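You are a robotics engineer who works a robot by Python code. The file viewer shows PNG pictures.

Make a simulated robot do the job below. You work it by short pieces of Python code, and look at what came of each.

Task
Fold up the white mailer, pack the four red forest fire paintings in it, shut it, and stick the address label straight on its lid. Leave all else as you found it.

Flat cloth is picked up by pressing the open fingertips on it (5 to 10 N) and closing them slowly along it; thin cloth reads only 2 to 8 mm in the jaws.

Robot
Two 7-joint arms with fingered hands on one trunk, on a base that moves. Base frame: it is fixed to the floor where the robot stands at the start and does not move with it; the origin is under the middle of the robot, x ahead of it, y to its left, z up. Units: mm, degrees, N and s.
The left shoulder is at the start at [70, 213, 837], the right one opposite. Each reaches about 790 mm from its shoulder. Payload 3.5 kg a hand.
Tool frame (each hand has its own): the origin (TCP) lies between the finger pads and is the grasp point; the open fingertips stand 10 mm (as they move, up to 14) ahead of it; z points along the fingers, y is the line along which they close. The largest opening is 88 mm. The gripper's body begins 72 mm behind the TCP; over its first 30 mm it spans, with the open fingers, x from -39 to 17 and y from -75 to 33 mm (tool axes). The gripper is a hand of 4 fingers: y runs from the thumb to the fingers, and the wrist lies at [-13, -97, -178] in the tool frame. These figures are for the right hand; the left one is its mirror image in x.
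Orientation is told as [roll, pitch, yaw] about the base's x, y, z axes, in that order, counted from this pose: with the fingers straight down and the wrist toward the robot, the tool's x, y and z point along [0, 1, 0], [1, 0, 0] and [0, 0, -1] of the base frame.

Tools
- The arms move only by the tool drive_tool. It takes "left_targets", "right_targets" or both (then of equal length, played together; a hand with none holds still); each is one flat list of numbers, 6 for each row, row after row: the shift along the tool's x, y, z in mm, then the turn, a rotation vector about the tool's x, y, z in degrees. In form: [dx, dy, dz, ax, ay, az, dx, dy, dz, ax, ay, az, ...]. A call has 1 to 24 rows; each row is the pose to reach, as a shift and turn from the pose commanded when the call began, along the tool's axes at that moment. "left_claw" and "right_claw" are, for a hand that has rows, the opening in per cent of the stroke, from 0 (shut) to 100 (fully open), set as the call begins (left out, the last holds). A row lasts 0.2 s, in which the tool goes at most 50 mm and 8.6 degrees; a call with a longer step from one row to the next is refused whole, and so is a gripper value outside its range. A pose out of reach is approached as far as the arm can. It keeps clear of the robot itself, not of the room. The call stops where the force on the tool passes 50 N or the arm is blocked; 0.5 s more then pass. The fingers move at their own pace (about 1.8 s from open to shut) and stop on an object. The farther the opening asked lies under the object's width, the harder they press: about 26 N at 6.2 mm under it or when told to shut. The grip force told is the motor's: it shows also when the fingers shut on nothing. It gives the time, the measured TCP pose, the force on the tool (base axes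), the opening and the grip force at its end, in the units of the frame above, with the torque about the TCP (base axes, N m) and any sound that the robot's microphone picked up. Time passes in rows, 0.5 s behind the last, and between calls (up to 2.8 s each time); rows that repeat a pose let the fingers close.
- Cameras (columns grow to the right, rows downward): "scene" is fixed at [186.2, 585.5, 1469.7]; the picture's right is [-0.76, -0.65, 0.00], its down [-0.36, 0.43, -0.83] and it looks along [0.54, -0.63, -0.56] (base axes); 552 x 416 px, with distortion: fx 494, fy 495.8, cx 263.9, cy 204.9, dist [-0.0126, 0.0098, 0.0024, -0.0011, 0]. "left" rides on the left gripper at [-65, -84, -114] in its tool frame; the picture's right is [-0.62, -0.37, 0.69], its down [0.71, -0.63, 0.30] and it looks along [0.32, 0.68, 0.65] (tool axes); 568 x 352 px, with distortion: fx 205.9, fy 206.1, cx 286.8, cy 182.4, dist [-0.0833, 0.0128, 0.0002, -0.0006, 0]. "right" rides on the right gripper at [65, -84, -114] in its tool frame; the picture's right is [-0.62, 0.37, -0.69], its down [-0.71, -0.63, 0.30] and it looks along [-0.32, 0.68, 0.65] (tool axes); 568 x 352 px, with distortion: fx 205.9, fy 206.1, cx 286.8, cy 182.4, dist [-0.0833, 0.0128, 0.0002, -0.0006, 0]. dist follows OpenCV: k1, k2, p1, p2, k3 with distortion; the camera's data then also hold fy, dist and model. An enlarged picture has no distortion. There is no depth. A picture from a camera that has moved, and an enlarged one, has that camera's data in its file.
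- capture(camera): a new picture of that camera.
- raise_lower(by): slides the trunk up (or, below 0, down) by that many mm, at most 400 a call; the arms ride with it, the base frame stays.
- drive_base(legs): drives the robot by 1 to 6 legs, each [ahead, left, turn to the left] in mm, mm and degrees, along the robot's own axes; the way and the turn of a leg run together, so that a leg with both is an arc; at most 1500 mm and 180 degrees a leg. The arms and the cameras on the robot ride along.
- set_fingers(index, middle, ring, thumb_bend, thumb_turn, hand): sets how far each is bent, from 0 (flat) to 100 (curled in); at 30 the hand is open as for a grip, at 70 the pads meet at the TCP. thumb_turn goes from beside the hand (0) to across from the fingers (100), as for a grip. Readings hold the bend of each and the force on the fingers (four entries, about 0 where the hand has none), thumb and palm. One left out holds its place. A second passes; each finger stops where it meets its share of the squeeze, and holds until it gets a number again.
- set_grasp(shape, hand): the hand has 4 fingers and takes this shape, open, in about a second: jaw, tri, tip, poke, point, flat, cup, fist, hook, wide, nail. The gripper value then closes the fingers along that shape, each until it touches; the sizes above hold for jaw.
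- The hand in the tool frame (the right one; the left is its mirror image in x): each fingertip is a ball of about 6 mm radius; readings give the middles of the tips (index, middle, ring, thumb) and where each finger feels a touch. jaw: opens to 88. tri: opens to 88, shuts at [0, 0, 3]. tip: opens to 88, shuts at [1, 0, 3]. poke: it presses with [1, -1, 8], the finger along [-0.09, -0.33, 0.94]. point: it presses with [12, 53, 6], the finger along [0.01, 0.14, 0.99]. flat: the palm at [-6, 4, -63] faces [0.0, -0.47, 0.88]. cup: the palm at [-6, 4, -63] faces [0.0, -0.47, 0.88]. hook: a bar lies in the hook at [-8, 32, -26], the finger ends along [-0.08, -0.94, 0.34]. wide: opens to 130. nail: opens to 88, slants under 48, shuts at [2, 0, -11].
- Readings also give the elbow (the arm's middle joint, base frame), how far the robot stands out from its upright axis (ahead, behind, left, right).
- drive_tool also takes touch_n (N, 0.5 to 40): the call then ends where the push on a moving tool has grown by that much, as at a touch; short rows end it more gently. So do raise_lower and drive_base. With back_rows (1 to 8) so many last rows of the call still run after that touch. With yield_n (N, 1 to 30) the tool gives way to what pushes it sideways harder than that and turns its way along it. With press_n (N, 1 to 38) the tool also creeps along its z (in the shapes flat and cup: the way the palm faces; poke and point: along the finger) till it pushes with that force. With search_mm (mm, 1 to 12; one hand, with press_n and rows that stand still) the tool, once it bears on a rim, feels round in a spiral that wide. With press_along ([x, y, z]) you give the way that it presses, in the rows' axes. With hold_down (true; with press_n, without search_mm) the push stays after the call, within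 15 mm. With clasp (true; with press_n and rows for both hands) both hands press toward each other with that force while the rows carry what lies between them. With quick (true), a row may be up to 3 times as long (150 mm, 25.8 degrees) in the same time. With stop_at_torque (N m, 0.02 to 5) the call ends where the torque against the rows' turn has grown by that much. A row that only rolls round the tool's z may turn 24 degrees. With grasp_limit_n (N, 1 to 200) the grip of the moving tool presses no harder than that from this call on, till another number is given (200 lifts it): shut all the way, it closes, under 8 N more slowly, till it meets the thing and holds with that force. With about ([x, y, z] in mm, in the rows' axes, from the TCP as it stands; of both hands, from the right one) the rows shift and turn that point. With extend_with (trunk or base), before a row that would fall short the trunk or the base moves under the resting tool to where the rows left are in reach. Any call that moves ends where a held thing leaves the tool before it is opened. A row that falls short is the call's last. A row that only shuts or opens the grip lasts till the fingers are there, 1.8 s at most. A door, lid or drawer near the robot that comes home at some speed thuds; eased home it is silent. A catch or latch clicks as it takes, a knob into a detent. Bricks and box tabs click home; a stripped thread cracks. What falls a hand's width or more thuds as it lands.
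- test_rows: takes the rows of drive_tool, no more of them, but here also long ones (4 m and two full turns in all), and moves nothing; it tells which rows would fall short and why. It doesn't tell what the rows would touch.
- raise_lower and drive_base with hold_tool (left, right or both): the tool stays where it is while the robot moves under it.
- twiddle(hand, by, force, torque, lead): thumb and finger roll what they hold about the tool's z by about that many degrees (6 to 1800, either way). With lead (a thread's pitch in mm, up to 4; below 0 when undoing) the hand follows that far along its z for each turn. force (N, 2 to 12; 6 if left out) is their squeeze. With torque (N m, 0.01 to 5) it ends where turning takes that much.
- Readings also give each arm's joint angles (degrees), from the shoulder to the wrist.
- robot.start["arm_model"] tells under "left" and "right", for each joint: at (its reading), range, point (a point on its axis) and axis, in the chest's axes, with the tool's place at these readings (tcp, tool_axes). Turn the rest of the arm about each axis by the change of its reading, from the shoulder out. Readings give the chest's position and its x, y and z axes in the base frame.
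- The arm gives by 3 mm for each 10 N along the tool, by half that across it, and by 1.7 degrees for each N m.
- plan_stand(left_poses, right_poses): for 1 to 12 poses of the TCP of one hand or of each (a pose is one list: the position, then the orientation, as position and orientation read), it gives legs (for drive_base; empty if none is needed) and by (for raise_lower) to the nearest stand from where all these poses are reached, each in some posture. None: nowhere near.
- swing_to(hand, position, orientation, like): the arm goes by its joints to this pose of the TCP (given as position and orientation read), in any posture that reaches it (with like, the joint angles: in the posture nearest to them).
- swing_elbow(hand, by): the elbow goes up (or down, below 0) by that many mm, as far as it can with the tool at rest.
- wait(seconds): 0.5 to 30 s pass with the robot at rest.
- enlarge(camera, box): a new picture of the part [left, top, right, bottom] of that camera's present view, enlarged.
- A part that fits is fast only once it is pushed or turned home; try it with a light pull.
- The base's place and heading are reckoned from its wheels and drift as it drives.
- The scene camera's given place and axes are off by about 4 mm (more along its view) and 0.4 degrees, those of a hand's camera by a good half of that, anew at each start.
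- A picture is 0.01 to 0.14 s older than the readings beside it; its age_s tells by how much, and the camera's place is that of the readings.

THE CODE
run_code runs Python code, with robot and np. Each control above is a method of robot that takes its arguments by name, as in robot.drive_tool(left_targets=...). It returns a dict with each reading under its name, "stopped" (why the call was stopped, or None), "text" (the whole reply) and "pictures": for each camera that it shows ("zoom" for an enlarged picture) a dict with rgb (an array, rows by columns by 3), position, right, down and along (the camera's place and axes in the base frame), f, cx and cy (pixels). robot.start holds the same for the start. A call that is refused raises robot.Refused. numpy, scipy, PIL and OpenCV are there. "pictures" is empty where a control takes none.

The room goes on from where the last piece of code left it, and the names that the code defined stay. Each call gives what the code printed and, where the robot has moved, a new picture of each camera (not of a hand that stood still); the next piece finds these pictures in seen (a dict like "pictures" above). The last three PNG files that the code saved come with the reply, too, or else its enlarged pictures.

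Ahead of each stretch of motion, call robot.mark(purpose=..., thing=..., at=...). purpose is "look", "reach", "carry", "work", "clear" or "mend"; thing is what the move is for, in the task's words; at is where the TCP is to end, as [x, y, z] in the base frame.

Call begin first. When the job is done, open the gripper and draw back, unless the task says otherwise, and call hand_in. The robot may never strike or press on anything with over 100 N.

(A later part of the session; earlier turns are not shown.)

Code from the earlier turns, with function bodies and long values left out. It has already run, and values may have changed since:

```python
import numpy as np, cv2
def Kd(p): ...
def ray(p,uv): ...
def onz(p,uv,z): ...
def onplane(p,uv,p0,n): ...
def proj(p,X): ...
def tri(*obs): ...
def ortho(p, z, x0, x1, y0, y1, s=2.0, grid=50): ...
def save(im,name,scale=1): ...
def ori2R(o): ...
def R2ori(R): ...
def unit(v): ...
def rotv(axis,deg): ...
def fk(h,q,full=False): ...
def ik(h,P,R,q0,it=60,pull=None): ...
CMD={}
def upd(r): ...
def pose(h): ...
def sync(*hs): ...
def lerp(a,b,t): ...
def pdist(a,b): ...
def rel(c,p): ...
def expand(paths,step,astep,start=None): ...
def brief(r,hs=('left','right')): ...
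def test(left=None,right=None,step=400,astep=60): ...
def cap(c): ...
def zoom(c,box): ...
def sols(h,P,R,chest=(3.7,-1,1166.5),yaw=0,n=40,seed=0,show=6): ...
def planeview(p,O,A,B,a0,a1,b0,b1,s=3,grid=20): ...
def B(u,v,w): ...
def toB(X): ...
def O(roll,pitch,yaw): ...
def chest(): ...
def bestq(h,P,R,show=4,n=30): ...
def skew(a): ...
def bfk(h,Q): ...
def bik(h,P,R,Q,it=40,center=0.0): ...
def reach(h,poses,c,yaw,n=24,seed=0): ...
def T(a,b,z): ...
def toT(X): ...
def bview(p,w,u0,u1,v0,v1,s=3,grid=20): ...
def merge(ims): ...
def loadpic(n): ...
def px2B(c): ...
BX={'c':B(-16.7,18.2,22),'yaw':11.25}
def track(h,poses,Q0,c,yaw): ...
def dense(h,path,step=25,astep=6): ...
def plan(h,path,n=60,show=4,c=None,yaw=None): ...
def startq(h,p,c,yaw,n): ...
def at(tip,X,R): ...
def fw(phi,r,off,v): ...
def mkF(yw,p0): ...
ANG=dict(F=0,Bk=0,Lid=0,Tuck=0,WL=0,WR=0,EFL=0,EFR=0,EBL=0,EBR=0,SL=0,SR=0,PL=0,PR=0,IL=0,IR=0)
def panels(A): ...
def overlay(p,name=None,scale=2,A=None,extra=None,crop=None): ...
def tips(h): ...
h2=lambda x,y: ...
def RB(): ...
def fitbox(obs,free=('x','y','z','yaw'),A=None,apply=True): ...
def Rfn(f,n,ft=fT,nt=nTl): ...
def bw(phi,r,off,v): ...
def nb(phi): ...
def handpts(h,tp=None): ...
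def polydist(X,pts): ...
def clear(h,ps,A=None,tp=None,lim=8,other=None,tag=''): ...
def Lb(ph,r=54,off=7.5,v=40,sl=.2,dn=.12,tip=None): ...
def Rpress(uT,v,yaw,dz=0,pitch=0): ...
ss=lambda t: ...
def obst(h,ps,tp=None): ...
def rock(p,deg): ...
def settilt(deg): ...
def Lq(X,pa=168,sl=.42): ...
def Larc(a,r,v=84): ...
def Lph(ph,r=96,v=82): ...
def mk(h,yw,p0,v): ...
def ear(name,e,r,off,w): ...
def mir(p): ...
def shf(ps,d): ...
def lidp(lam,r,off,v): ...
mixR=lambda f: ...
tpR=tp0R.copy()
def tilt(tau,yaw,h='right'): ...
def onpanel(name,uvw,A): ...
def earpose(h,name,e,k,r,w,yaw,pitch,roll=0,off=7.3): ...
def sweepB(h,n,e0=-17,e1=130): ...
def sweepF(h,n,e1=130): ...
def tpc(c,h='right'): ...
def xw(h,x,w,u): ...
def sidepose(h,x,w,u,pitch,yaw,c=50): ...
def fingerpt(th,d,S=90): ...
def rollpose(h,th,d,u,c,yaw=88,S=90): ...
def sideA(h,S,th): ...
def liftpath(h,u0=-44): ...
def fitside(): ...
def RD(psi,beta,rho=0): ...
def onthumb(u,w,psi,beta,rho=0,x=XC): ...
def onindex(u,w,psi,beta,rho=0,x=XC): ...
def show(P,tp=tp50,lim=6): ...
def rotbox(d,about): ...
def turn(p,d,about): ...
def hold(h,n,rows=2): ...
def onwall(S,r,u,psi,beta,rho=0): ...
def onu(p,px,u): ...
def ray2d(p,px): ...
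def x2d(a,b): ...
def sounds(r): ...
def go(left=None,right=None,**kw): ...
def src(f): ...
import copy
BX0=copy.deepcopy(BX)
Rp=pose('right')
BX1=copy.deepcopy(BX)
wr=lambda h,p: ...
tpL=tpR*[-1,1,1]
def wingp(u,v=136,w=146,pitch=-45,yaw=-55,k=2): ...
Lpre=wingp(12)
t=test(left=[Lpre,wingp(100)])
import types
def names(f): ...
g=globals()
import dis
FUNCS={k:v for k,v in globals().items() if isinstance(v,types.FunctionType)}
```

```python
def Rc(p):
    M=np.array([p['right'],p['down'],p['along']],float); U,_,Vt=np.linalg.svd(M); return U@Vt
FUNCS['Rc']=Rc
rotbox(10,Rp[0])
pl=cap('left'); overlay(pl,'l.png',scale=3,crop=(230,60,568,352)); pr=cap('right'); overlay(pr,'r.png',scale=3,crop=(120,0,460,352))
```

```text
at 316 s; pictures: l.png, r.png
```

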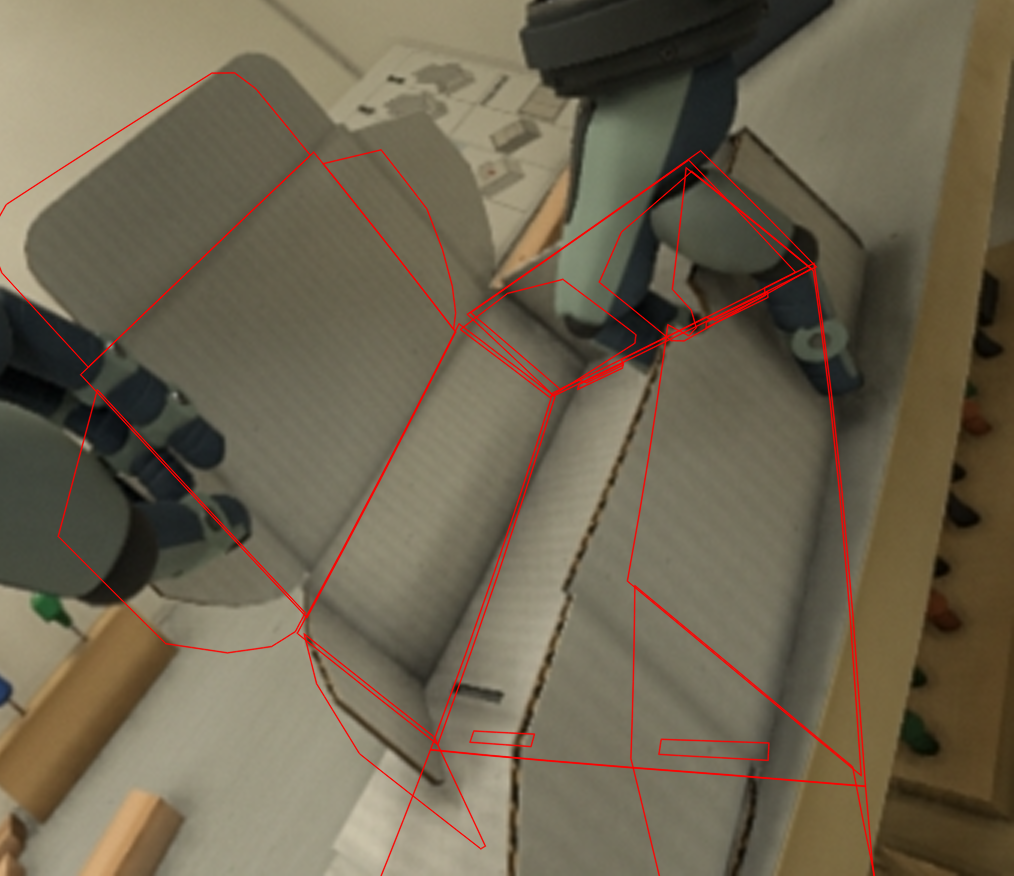

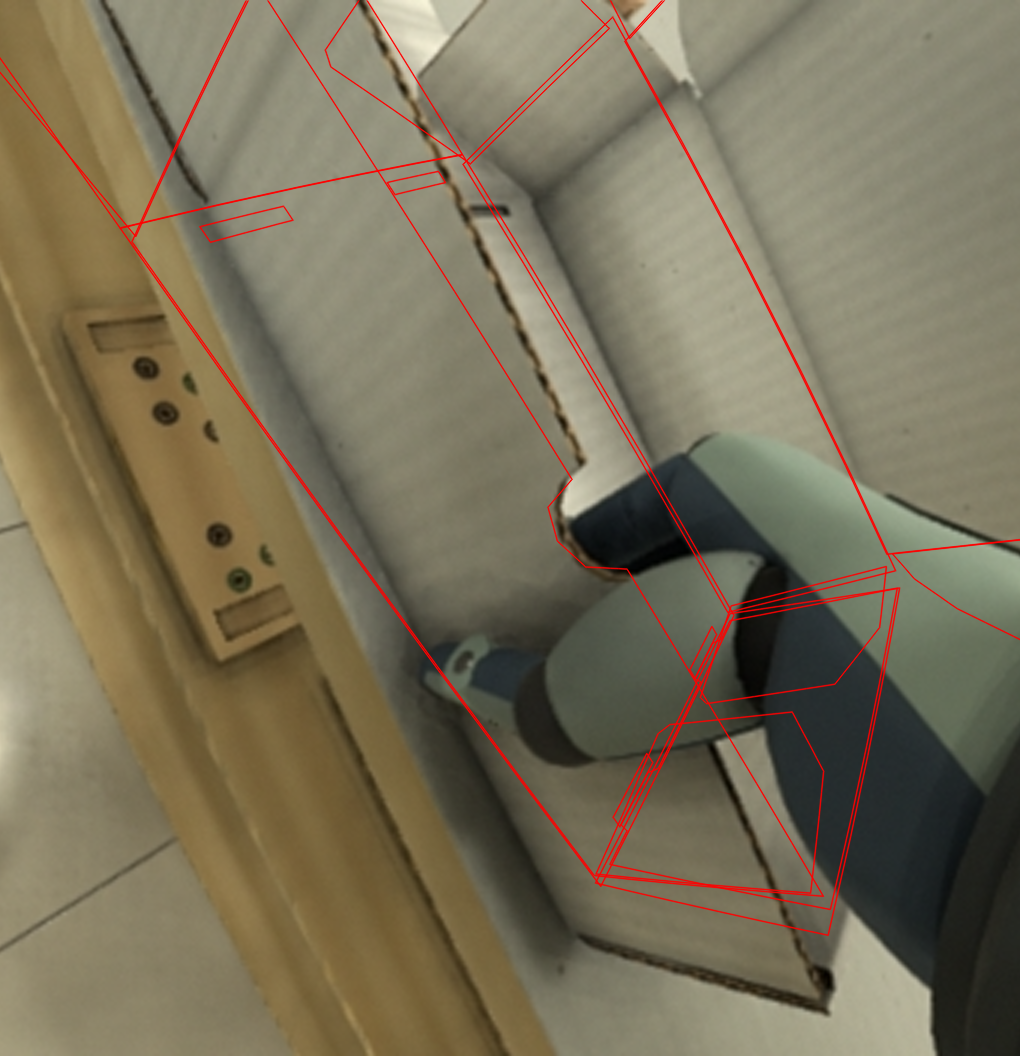

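```python
qr=lambda x,y:(120+x/3-.33,y/3-.33); ql=lambda x,y:(230+x/3-.33,60+y/3-.33)
print(list(panels(ANG).keys()))
obs=[(pr,'floor',(67,104,0),qr(533,200)),(pr,'floor',(-69,-108,-2),qr(580,937)),(pr,'floor',(-69,104,-1),qr(205,200)),
     (pl,'floor',(67,104,0),ql(427,683)),(pl,'floor',(-69,-108,-2),ql(865,247)),(pl,'floor',(-69,104,-1),ql(752,765))]
try: fitbox(obs,free=('x','y','yaw'))
except Exception as e: print(e)
```

```text
['floor', '_floor', 'F', '_F', 'Bk', '_Bk', 'Lid', '_Lid', 'Tuck', '_Tuck', 'slot1L', '_slot1L', 'slot2L', '_slot2L', 'WL', '_WL', 'EFL', '_EFL', 'EBL', '_EBL', 'SL', '_SL', 'IL', '_IL', 'slot1R', '_slot1R', 'slot2R', '_slot2R', 'WR', '_WR', 'EFR', '_EFR', 'EBR', '_EBR', 'SR', '_SR', 'IR', '_IR']
{'x': 796.6, 'y': 88.6, 'yaw': 25.0} res [3.9 5.2 5.1 4.3 0.4 0.9]
at 316 s; pictures: none, as the robot has not moved
```

```python
BX['c'][:2]=(796.7,87.6); BX['yaw']=25.2
print(toB(tips('left')[2]) if len(np.shape(tips('left')))==2 else tips('left'))
path=[wingp(22,v=143,pitch=-45,yaw=-48),wingp(45,v=144,pitch=-45,yaw=-48),wingp(75,v=146,w=146,pitch=-45,yaw=-52),wingp(102,v=146,w=144,pitch=-45,yaw=-56)]
for p,A in zip(path,({},{'WL':12,'Lid':12},{'WL':-5,'Lid':0},{'WL':-15,'Lid':-10})):
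    clear('left',p,A={**ANG,**A},tp=tpL,lim=20,other=(pose('right'),tpR))
t=test(left=path); print(t['text'][:60])
robot.mark(purpose='work',thing='white mailer (hold it down, push the left lid wing flat)',at=[float(x) for x in path[-1][0]])
r=hold('right',26,3); brief(r,('right',))
r=go(left=dense('left',path,12,6)+[path[-1]]*5)
pl=cap('left'); overlay(pl,'l.png',scale=3,crop=(230,30,568,352)); pr=cap('right'); overlay(pr,'r.png',scale=3,crop=(120,0,460,352))
```

```text
[-19.39982896 146.99978402 152.78844416]
 {'WL:ring2': 3, 'WL:ring1': 14, 'WL:middle2': 16}
 {'WL:ring2': 3, 'WL:ring1': 9, 'WL:middle2': 15, 'WL:middle1': 19}
 {'WL:ring2': 5, 'WL:middle2': 15, 'WL:ring1': 16}
 {'WL:ring2': 1, 'WL:middle2': 9, 'WL:ring1': 17, 'WL:thumb2': 17, 'WL:index2': 19}
every row is in reach
left fingertips at the last pose, as now bent (base frame): [[817.0, 235.0, 950.0], [824.0, 247.0, 950.0], [830.0, 259.0, 953.0], [808.0, 246.0, 936.0]]
every row is in reach
left fingertips at the last pose, as n
t 316.7 stopped: None
  right [747.2, 37.0, 812.8] [0.0, 6.3, 44.5] F [0.1, -2.8, 26.1] T [0.03, 0.07, -0.04] w 0.1 ff [28.8, 4.4, 0.0, 0.0, 28.9, 0.0] q [100.3, 18.1, 38.8, 121.2, 28.5, 41.7, -27.5]
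  > left_mean force: [0.29, -0.17, 0.06]
  > right_mean force: [-0.14, -1.8, 17.8]
  > right_touch: [[5.8, 0.2, 4.2], [-7.0, -5.4, 2.7], -, [2.1, -5.0, 1.8]]
  > right joints allow a turn about the tool's z of: [80.0, -170.0]
  off left 4.1 0.2
t 320.1 stopped: None
  left [810.1, 241.7, 946.9] [0.0, -45.2, -30.8] F [-1.7, -0.8, -0.5] T [0.01, -0.02, 0.02] w 6.8 ff [0.1, 0.0, 1.4, 0.0, 0.0, 0.0] q [94.1, 45.0, 32.3, 104.3, -46.8, 2.5, -98.6]
  > left_mean force: [-1.45, 0.11, -0.21]
  > left_touch: [-, -, [26.7, 15.3, 3.6], -]
  > right_mean force: [0.14, -3.07, 26.56]
  > right_touch: [[5.9, 0.0, 4.8], [-7.2, -4.5, 3.2], -, [3.2, -5.0, 3.8]]
  > left joints allow a turn about the tool's z of: [150.0, -70.0]
at 320 s; pictures: scene, left, l.png, r.png
```

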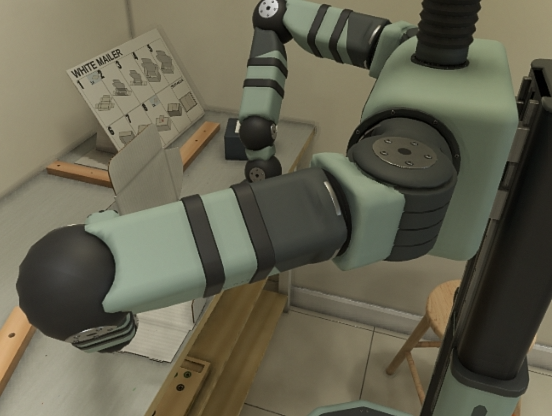

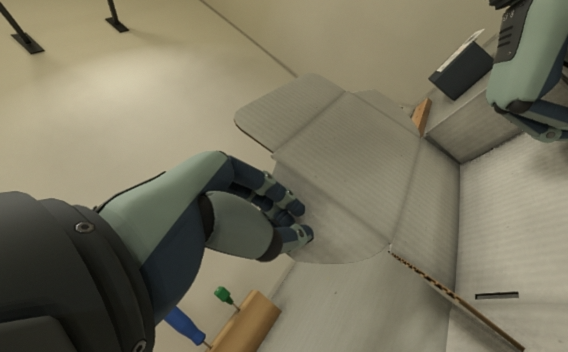

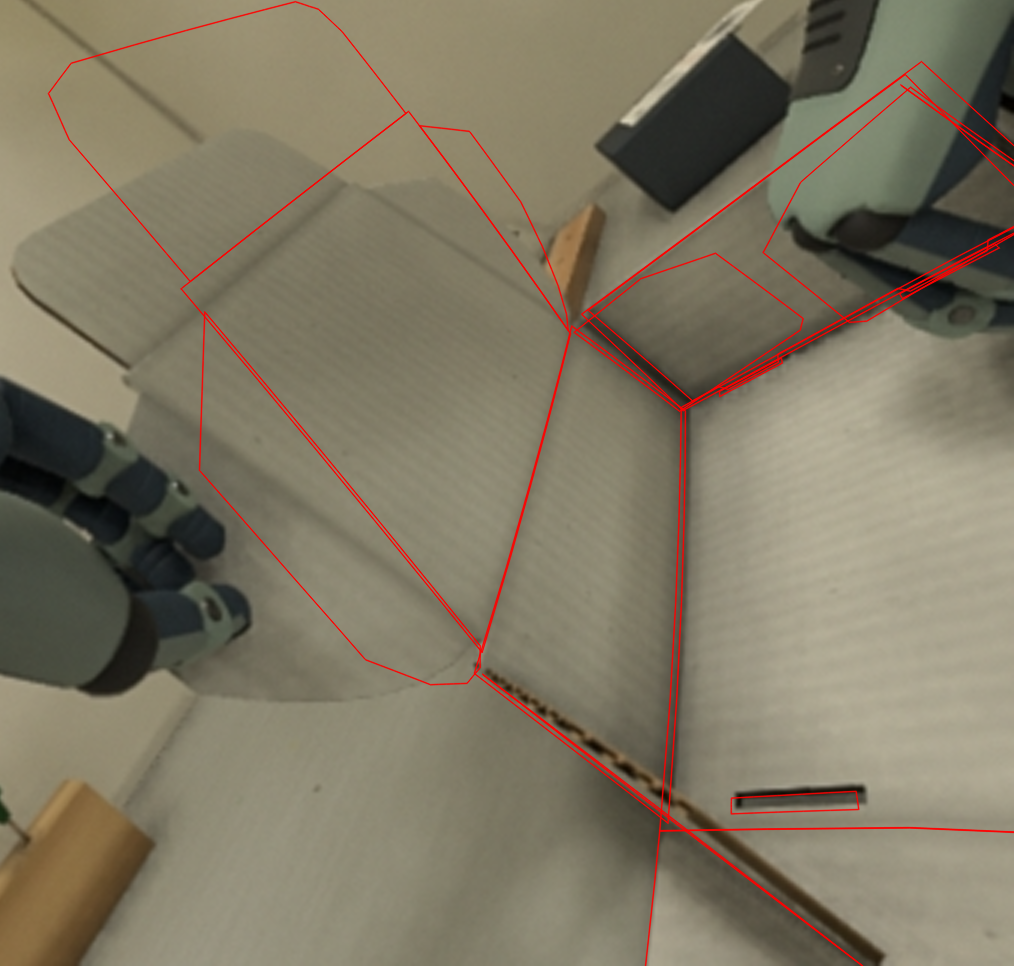

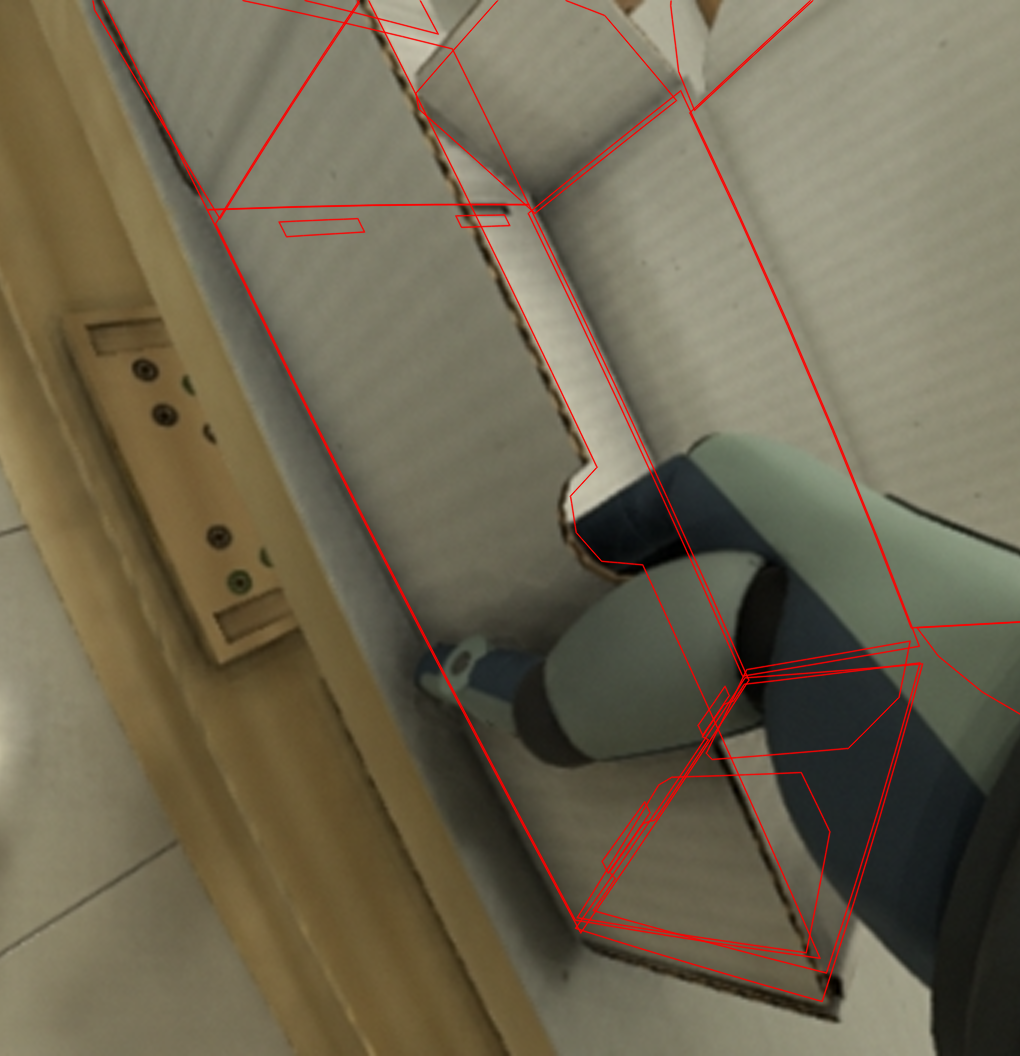

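```python
ql=lambda x,y:(230+x/3-.33,30+y/3-.33)
Pn=panels(ANG)
def loc(n):
    Rm,t=Pn['_'+n]; return ((np.array(Pn[n])-t)@Rm).round(1)
print('Lid',loc('Lid').tolist()); print('WL',loc('WL').tolist()); print('EBL',loc('EBL').tolist()); print('Bk',loc('Bk').tolist()); print('Tuck',loc('Tuck').tolist())
```

```text
Lid [[135.5, -96.8, 0.0], [265.0, -96.8, 0.0], [265.0, 96.8, 0.0], [135.5, 96.8, 0.0]]
WL [[137.5, 96.8, 0.0], [141.0, 109.0, 0.0], [151.0, 124.0, 0.0], [169.0, 141.0, 0.0], [192.0, 156.0, 0.0], [238.0, 156.0, 0.0], [257.0, 96.8, 0.0]]
EBL [[69.5, 104.0, 0.0], [69.5, 162.0, 0.0], [73.0, 166.0, 0.0], [118.0, 166.0, 0.0], [131.0, 141.0, 0.0], [133.0, 104.0, 0.0]]
Bk [[67.0, -104.5, 0.0], [135.5, -104.5, 0.0], [135.5, 104.5, 0.0], [67.0, 104.5, 0.0]]
Tuck [[265.0, -92.5, 0.0], [310.0, -92.5, -0.0], [323.0, -87.0, 0.0], [329.0, -72.0, 0.0], [329.0, 72.0, 0.0], [323.0, 87.0, 0.0], [310.0, 92.5, -0.0], [265.0, 92.5, 0.0]]
at 320 s; pictures: none, as the robot has not moved
```

```python
obs=[(pl,'Lid',(265,96.8),ql(128,378)),(pl,'Lid',(265,-96.8),ql(345,182)),(pl,'Bk',(135.5,104.5),ql(478,665)),(pl,'floor',(67,-100),ql(686,408)),
     (pl,'EBL',(118,166),ql(882,958)),(pl,'WL',[(169,141),(192,156)],ql(300,702)),(pl,'floor',(67,104),ql(672,805))]
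d=fitbox(obs,free=('x','y','yaw','Bk','Lid','EBL','WL'),apply=False)
print(toB(tips('left')[2]))
```

```text
{'x': 791.3, 'y': 88.6, 'yaw': 25.8, 'Bk': 94.2, 'Lid': -17.1, 'EBL': 48.6, 'WL': 5.7} res [ 2.3  3.6 10.9  3.9 10.7  0.   6.4]
[100.82392924 140.63173632 151.47905201]
at 320 s; pictures: none, as the robot has not moved
```

```python
A1={**ANG,'Bk':86,'Lid':-8,'WL':5,'EBL':51}
e_in=earpose('left','EBL',51,0,48,22,86,-40,off=20)
path=[wingp(112,v=146,w=136,pitch=-45,yaw=-60),wingp(118,v=146,w=130,pitch=-45,yaw=-62)]
path2=[wingp(95,v=160,w=125,pitch=-45,yaw=-68),wingp(72,v=178,w=105,pitch=-43,yaw=-76),wingp(70,v=180,w=55,pitch=-41,yaw=-84),e_in]
for i,p in enumerate(path2):
    for A in (A1,{**A1,'Lid':4,'WL':15}):
        clear('left',p,A=A,tp=tpL,lim=20,tag='%d %s'%(i,obst('left',p,tpL)))
print(toB(tpL@e_in[1].T+e_in[0]).round())
t=test(left=path+path2); print(t['text'][:60])
```

```text
0 (99, '') {'WL:middle2': -5, 'WL:thumb2': -3, 'WL:index2': 2, 'WL:middle1': 3, 'WL:ring2': 5, 'WL:ring1': 6, 'WL:index1': 18}
0 (99, '') {'WL:index2': 1, 'WL:index1': 3, 'WL:thumb2': 9, 'WL:middle1': 15, 'WL:middle2': 15}
1 (99, '') {'WL:ring2': 19}
1 (99, '') {'WL:middle2': 18}
2 (99, '') {}
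2 (99, '') {}
3 (97, 'wrist') {'EBL:index2': 13, 'SL:index2': 17, 'EBL:index1': 18, 'EBL:thumb2': 18, 'SL:middle2': 18, 'table:index2': 20}
3 (97, 'wrist') {'EBL:index2': 13, 'SL:index2': 17, 'EBL:index1': 18, 'EBL:thumb2': 18, 'SL:middle2': 18, 'WL:palm': 20, 'table:index2': 20}
[[ 45. 149.  23.]
 [ 60. 150.  24.]
 [ 72. 149.  26.]
 [ 51. 150.  28.]]
every row is in reach
left fingertips at the last pose, as now bent (base frame): [[777.0, 233.0, 832.0], [789.0, 240.0, 832.0], [801.0, 248.0, 835.0], [774.0, 248.0, 819.0]]
every row is in reach
left fingertips at the last pose, as n
at 320 s; pictures: scene
```

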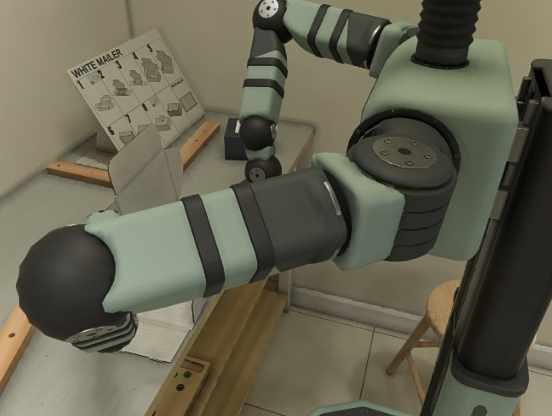

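```python
path2=[wingp(82,v=152,w=128,pitch=-45,yaw=-66),wingp(66,v=180,w=104,pitch=-43,yaw=-76),wingp(68,v=180,w=55,pitch=-41,yaw=-84),e_in]
r=go(left=dense('left',path,10,6)+[path[-1]]*4)
robot.mark(purpose='reach',thing='white mailer (left back ear)',at=[float(x) for x in e_in[0]])
r=go(left=dense('left',path2,25,6))
ANG.update(A1)
pl=cap('left'); overlay(pl,'l.png',scale=3,crop=(230,30,568,352)); pr=cap('right'); overlay(pr,'r.png',scale=3,crop=(120,0,460,352)); ps=cap('scene'); overlay(ps,'s.png',scale=4,crop=(60,90,300,380))
```

```text
t 321.6 stopped: None
  left [823.1, 252.1, 932.0] [0.3, -45.1, -37.0] F [-1.7, 0.5, -0.3] T [-0.02, -0.05, -0.01] w 7.0 ff [0.0, 0.0, 1.1, 0.0, 0.1, 0.0] q [91.3, 42.2, 33.1, 93.6, -47.8, -7.8, -93.4]
  > left_mean force: [-1.14, 0.12, 0.87]
  > left_touch: [-, -, [27.2, 14.6, 3.1], -]
  > right_mean force: [0.06, -2.62, 25.49]
  > right_touch: [[5.7, 0.2, 5.6], [-7.4, -4.9, 3.3], -, [2.2, -5.7, 2.1]]
  > left joints allow a turn about the tool's z of: [150.0, -80.0]
t 324.0 stopped: None
  left [776.7, 244.8, 828.9] [-0.4, -39.8, -60.6] F [0.0, -0.4, -0.6] T [-0.01, 0.01, 0.0] w 7.0 ff [0.0, 0.0, 0.0, 0.0, 0.0, 0.0] q [72.5, 33.2, 36.8, 62.6, -54.5, -39.7, -87.8]
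  > right_touch: [[6.3, -0.1, 4.4], [-6.9, -4.9, 3.1], -, [3.1, -5.2, 1.8]]
  > left joints allow a turn about the tool's z of: [120.0, -340.0]
at 324 s; pictures: scene, left, l.png, r.png, s.png
```

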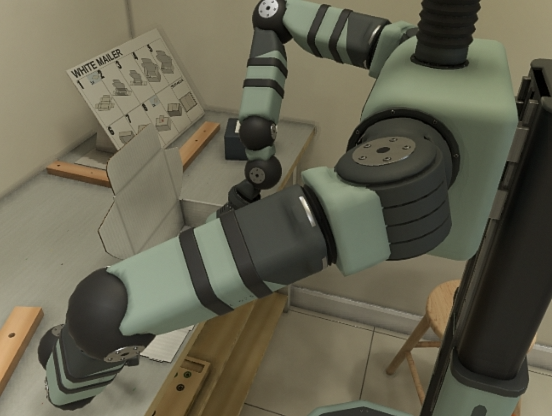

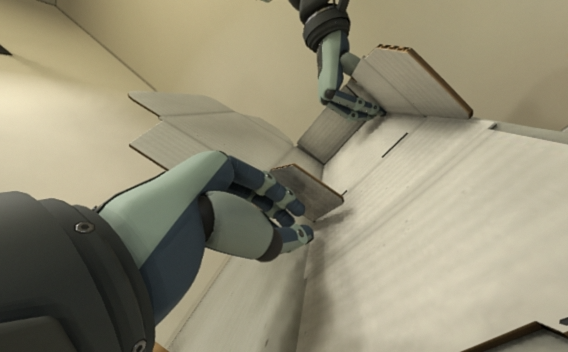

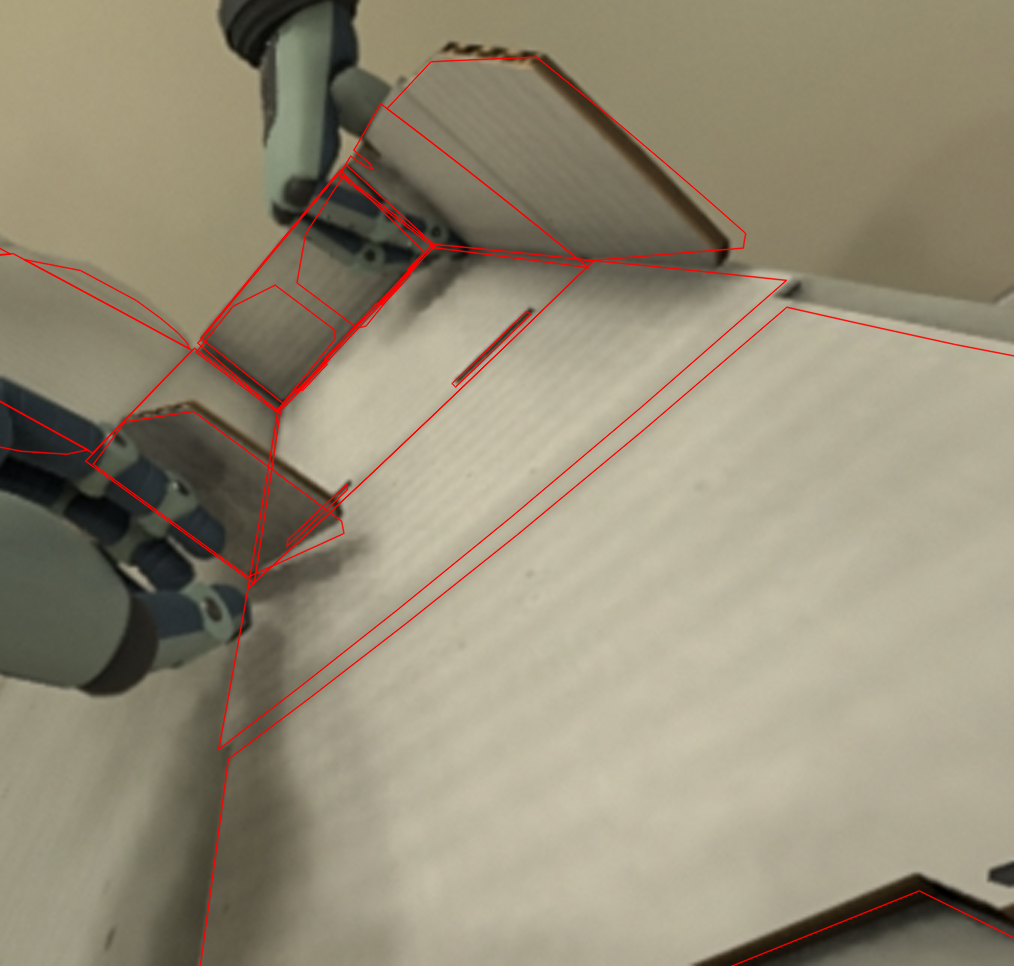

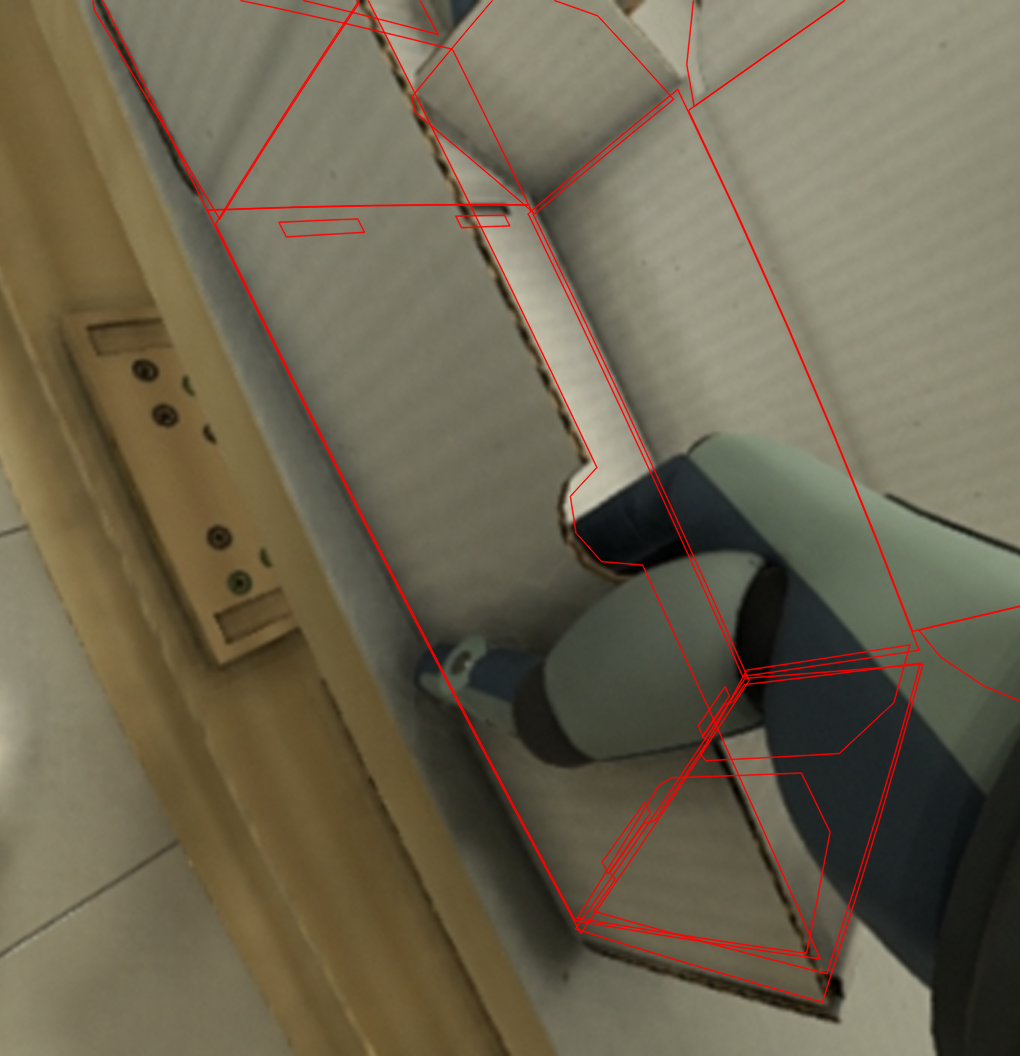

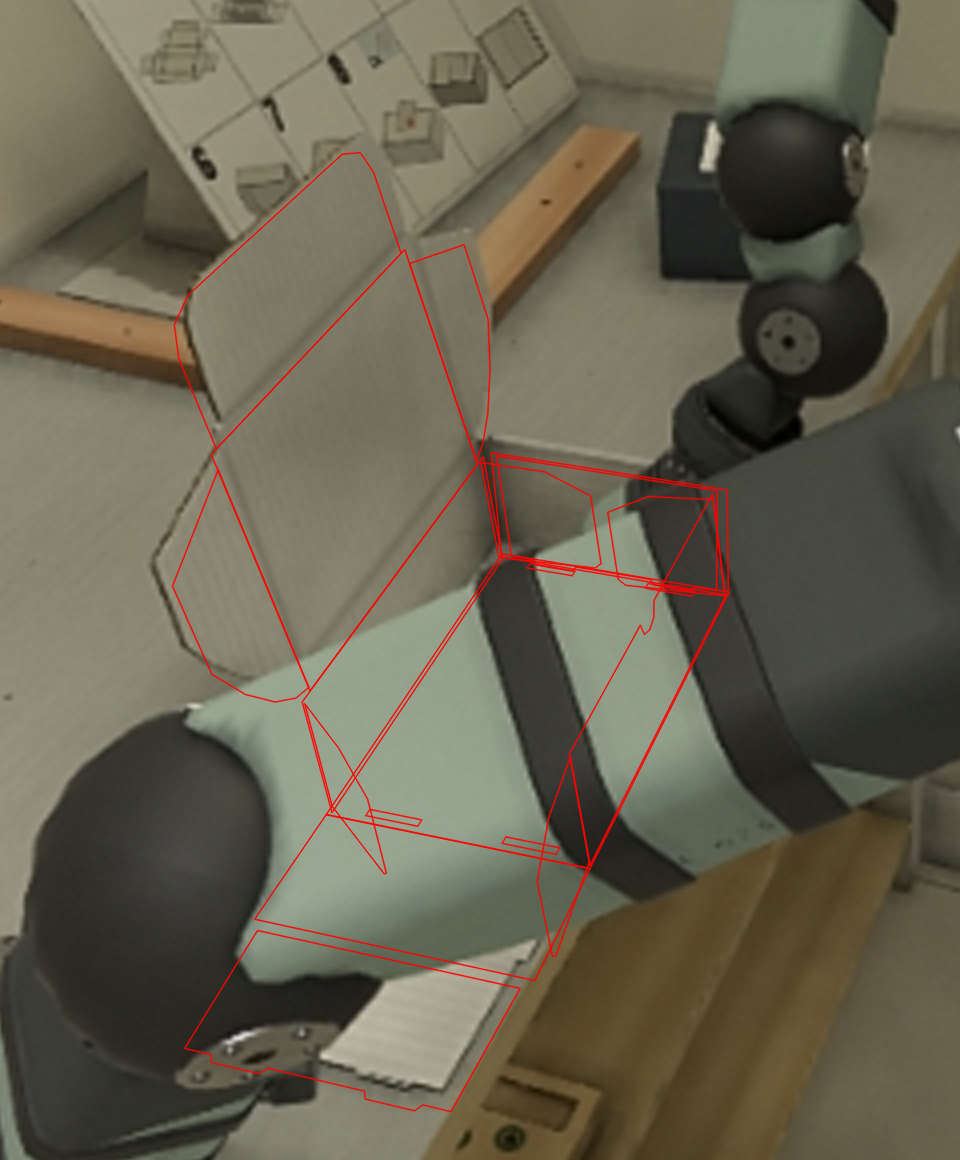

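```python
ANG.update({'WL':-3,'Lid':-8,'Bk':86,'EBL':53})
sw=sweepB('left','EBL')[3:]
for e,p in sw: clear('left',p,A={**ANG,'EBL':e},tp=tpL,lim=8,other=(pose('right'),tpR),tag='e%d %s'%(e,obst('left',p,tpL)))
def inF(u,v,w=24,pitch=-38,yaw=-100): return at(tpL[0],B(u,v,w),O(0,pitch,yaw))
for u,v,yaw in((-20,112,-85),(-45,112,-100),(-61,112,-105),(-61,112,-100),(-61,120,-100)):
    clear('left',inF(u,v,yaw=yaw),A={**ANG,'EBL':75},tp=tpL,lim=14,other=(pose('right'),tpR),tag='%d %d %d %s'%(u,v,yaw,obst('left',inF(u,v,yaw=yaw),tpL)))
t=test(left=[p for e,p in sw]+[inF(-20,112,yaw=-85),inF(-61,112),turn(inF(-61,112),12,Rp[0])]); print(t['text'][:200])
```

```text
e60 (99, '') {'EBL:index2': 0, 'EBL:thumb2': 4, 'EBL:index1': 7, 'EBL:middle1': 8, 'EBL:middle2': 8}
e90 (99, '') {'EBL:index2': -1, 'EBL:middle2': 0, 'EBL:ring2': 0, 'EBL:thumb2': 0, 'EBL:middle1': 2, 'EBL:ring1': 5}
e112 (99, '') {'EBL:ring2': 0, 'EBL:middle2': 3, 'EBL:thumb2': 5, 'EBL:middle1': 6, 'EBL:ring1': 6, 'EBL:index2': 7}
e130 (99, '') {'EBL:ring2': 0, 'EBL:middle2': 4, 'EBL:ring1': 6}
-20 112 -85 (99, '') {'EBL:ring2': -4, 'EBL:ring1': 0, 'EBL:middle2': 8, 'EBL:middle1': 12}
-45 112 -100 (99, '') {'EFL:index2': 9, 'EFL:index1': 9}
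-61 112 -105 (99, '') {'EFL:index2': -5, 'EFL:index1': -5, 'F:index2': 1, 'EFL:thumb2': 3, 'F:thumb2': 4, 'EFL:middle1': 6, 'EFL:middle2': 6, 'F:middle1': 7, 'F:middle2': 7, 'EFL:thumb1': 8, 'F:index1': 11}
-61 112 -100 (99, '') {'EFL:index1': -7, 'EFL:index2': -6, 'F:index2': 1, 'EFL:thumb2': 3, 'F:thumb2': 5, 'EFL:thumb1': 5, 'EFL:middle1': 6, 'EFL:middle2': 6, 'F:middle1': 7, 'F:middle2': 7, 'F:index1': 11}
-61 120 -100 (99, '') {'EFL:index2': -6, 'EFL:index1': -6, 'EFL:thumb2': 4, 'EFL:thumb1': 6, 'EFL:middle1': 7, 'EFL:middle2': 7, 'F:index2': 9, 'F:thumb2': 10, 'F:middle1': 13, 'F:middle2': 13}
every row is in reach
left fingertips at the last pose, as now bent (base frame): [[672.0, 140.0, 832.0], [684.0, 147.0, 832.0], [697.0, 154.0, 834.0], [669.0, 156.0, 821.0]]
every row is in reach
left fingertips at the last pose, as now bent (base frame): [[672.0, 140.0, 832.0], [684.0, 147.0, 832.0], [697.0, 154.0, 834.0], [669.0, 156.0, 821.0]]
at 324 s; pictures: scene
```

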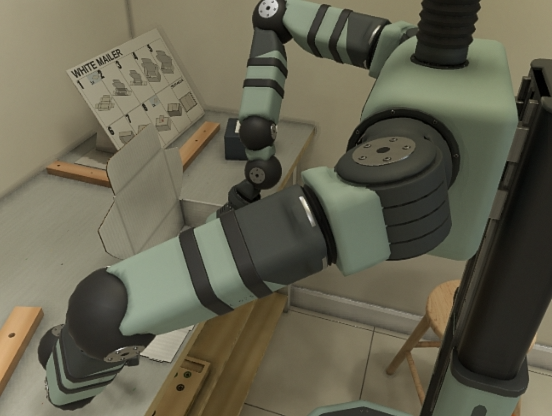

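```python
robot.mark(purpose='work',thing='white mailer (fold the left back ear in)',at=[float(x) for x in sw[-1][1][0]])
r=go(left=dense('left',[p for e,p in sw],10,6)+[sw[-1][1]]*8)
pl=cap('left'); overlay(pl,'l.png',scale=3,crop=(230,30,568,352),A={**ANG,'EBL':130}); pr=cap('right'); overlay(pr,'r.png',scale=3,crop=(120,0,460,352),A={**ANG,'EBL':130})
```

```text
t 327.7 stopped: None
  left [771.0, 154.4, 820.5] [0.0, -37.9, -38.9] F [-1.3, 0.8, 0.6] T [0.03, 0.0, 0.0] w 7.1 ff [0.1, 0.1, 0.9, 0.0, 0.0, 0.1] q [75.8, 31.4, 33.3, 95.4, -49.3, 4.6, -106.4]
  > left_mean force: [-0.62, 0.13, -0.05]
  > left_touch: [-, -, [28.4, 25.1, -4.8], -]
  > right_mean force: [0.16, -2.29, 26.23]
  > right_touch: [[5.8, -0.1, 5.0], [-7.0, -5.1, 3.2], -, [3.2, -4.7, 1.6]]
  > left joints allow a turn about the tool's z of: [140.0, -180.0]
at 328 s; pictures: scene, left, l.png, r.png
```

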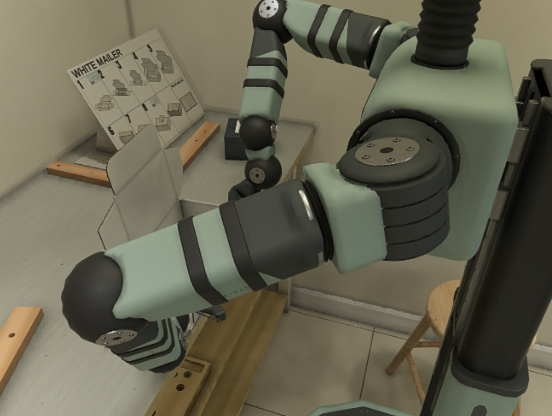

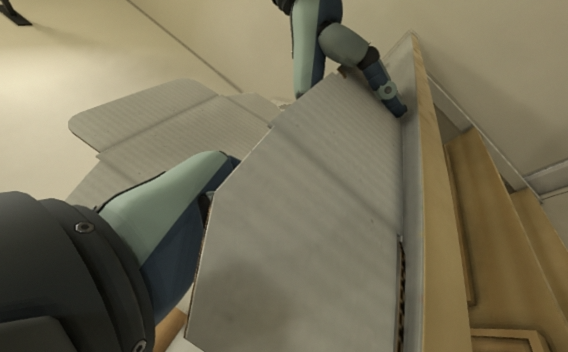

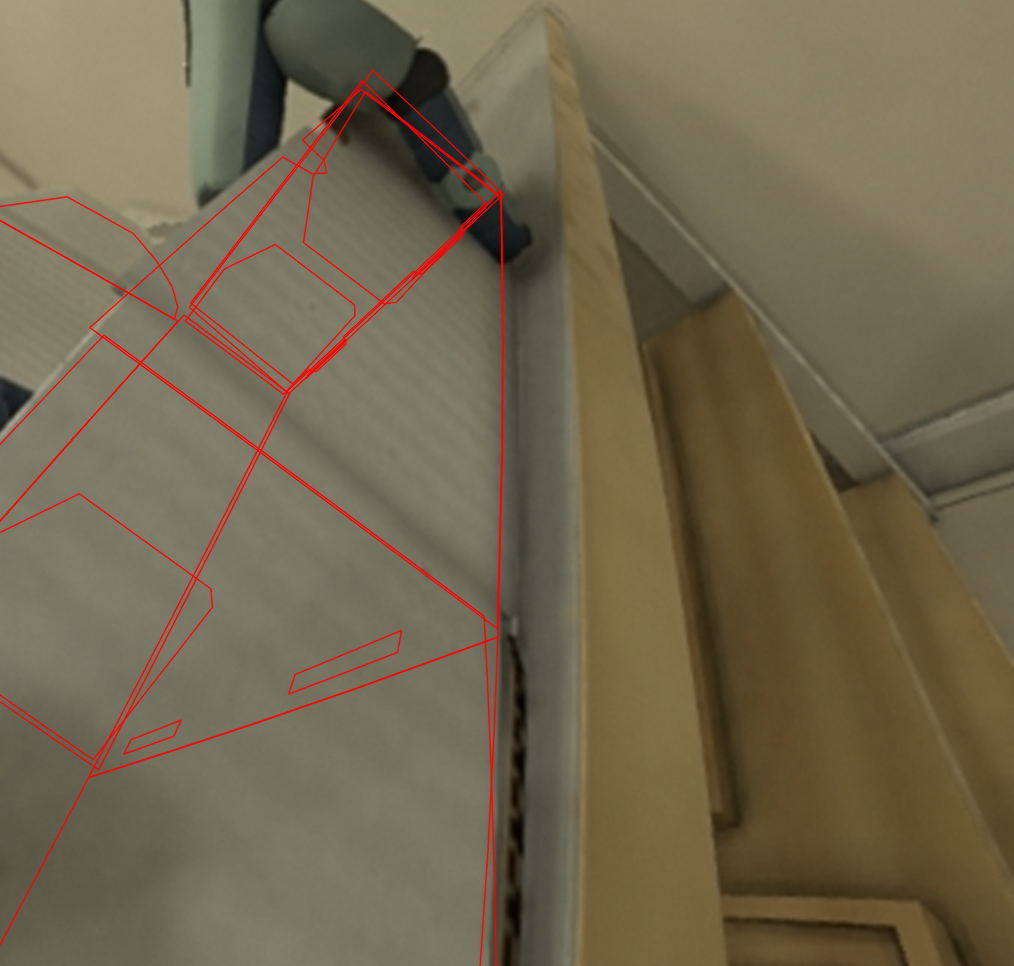

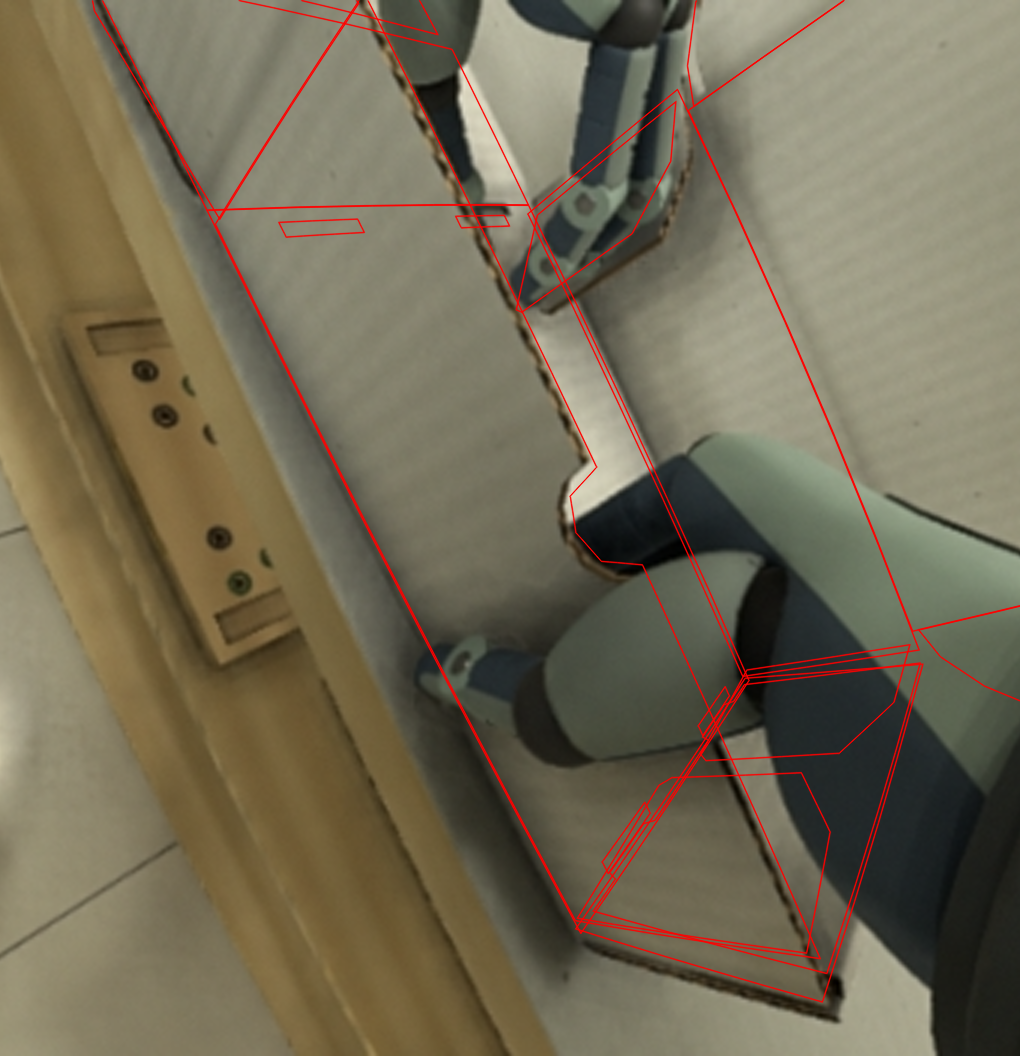

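```python
ANG['EBL']=75
back=[sw[2][1],earpose('left','EBL',88,1,44,18,82,-38),earpose('left','EBL',75,1,52,19,86,-38,off=14),inF(-30,134,22,yaw=-92),inF(-50,114,22,yaw=-102)]
for i,p in enumerate(back[2:]): clear('left',p,tp=tpL,lim=14,other=(pose('right'),tpR),tag=str(i))
for f in (.33,.66): clear('left',lerp(back[2],back[3],f),tp=tpL,lim=14,tag=str(f))
Rq=pose('right'); piv=Rq[0].copy()
P0=inF(-56,114,22,yaw=-102)
clear('left',P0,tp=tpL,lim=14)
pull=[turn(P0,d,piv) for d in (0,3,6,9,12.4)]
t=test(left=back+pull); print(t['text'][:60])
robot.mark(purpose='reach',thing='white mailer (left end of the front wall)',at=[float(x) for x in back[-1][0]])
r=go(left=dense('left',back,14,6))
CMD['right']=(Rq[0]-[0,0,7.7],Rq[1]); Rup=(Rq[0]+[0,0,3.0],Rq[1])
robot.mark(purpose='work',thing='white mailer (turn it so that its left panel overhangs)',at=[float(x) for x in pull[-1][0]])
r=go(left=[back[-1],back[-1]]+pull+[pull[-1]],right=[Rup]*8)
rotbox(12.4,piv)
pl=cap('left'); overlay(pl,'l.png',scale=3,crop=(230,30,568,352)); pr=cap('right'); overlay(pr,'r.png',scale=3,crop=(120,0,460,352))
```

```text
0 {'EBL:index2': 3, 'EBL:thumb2': 5, 'EBL:middle2': 7, 'EBL:middle1': 8, 'EBL:ring2': 9, 'EBL:ring1': 13}
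1 {'EBL:ring2': 8, 'EBL:ring1': 14}
2 {'EFL:index2': 5, 'EFL:index1': 5, 'F:index2': 11}
0.33 {'EBL:middle2': 4, 'EBL:ring2': 6, 'EBL:thumb2': 7, 'EBL:middle1': 8, 'EBL:ring1': 10, 'EBL:index2': 11}
0.66 {'EBL:ring2': 3, 'EBL:ring1': 9, 'EBL:middle2': 9}
 {'EFL:index2': -1, 'EFL:index1': -1, 'F:index2': 6, 'EFL:thumb2': 9, 'F:thumb2': 10, 'EFL:middle1': 11, 'EFL:middle2': 11, 'EFL:thumb1': 12, 'F:middle1': 13, 'F:middle2': 13, 'F:index1': 14}
every row is in reach
left fingertips at the last pose, as now bent (base frame): [[674.0, 144.0, 830.0], [686.0, 150.0, 830.0], [699.0, 158.0, 833.0], [672.0, 160.0, 819.0]]
every row is in reach
left fingertips at the last pose, as n
t 330.5 stopped: None
  left [706.4, 169.9, 826.8] [0.1, -37.9, -76.8] F [0.4, -0.4, 1.5] T [0.0, 0.02, 0.03] w 7.1 ff [0.0, 0.0, 0.1, 0.1, 0.1, 0.0] q [81.5, 28.6, 24.1, 80.2, -52.0, -39.0, -100.5]
  > right_touch: [[5.6, 0.5, 5.1], [-7.3, -5.4, 2.6], -, [2.8, -5.6, 1.7]]
  > left joints allow a turn about the tool's z of: [110.0, -350.0]
t 332.3 stopped: None
  left [675.8, 156.4, 828.0] [-0.3, -38.0, -64.3] F [1.1, 1.1, 0.5] T [-0.04, -0.01, 0.0] w 7.4 ff [1.6, 0.1, 0.1, 0.1, 0.0, 0.0] q [83.2, 33.8, 20.1, 98.3, -50.7, -21.8, -111.5]
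  right [745.9, 37.3, 814.0] [-0.1, 6.8, 44.8] F [-1.1, -1.7, 1.8] T [-0.02, -0.05, 0.14] w 0.1 ff [12.9, 8.2, 3.6, 0.1, 26.7, 0.1] q [100.7, 17.9, 38.7, 121.9, 29.2, 41.7, -27.0]
  > left_touch: [[-14.2, 25.1, -26.8], -, -, -]
  > right_touch: [[5.0, -1.2, 2.9], [-6.6, -3.1, 3.5], [-21.2, -5.9, -0.5], [1.9, -5.1, 2.1]]
  > left joints allow a turn about the tool's z of: [110.0, -100.0]
  > right joints allow a turn about the tool's z of: [140.0, -170.0]
at 332 s; pictures: scene, left, l.png, r.png
```

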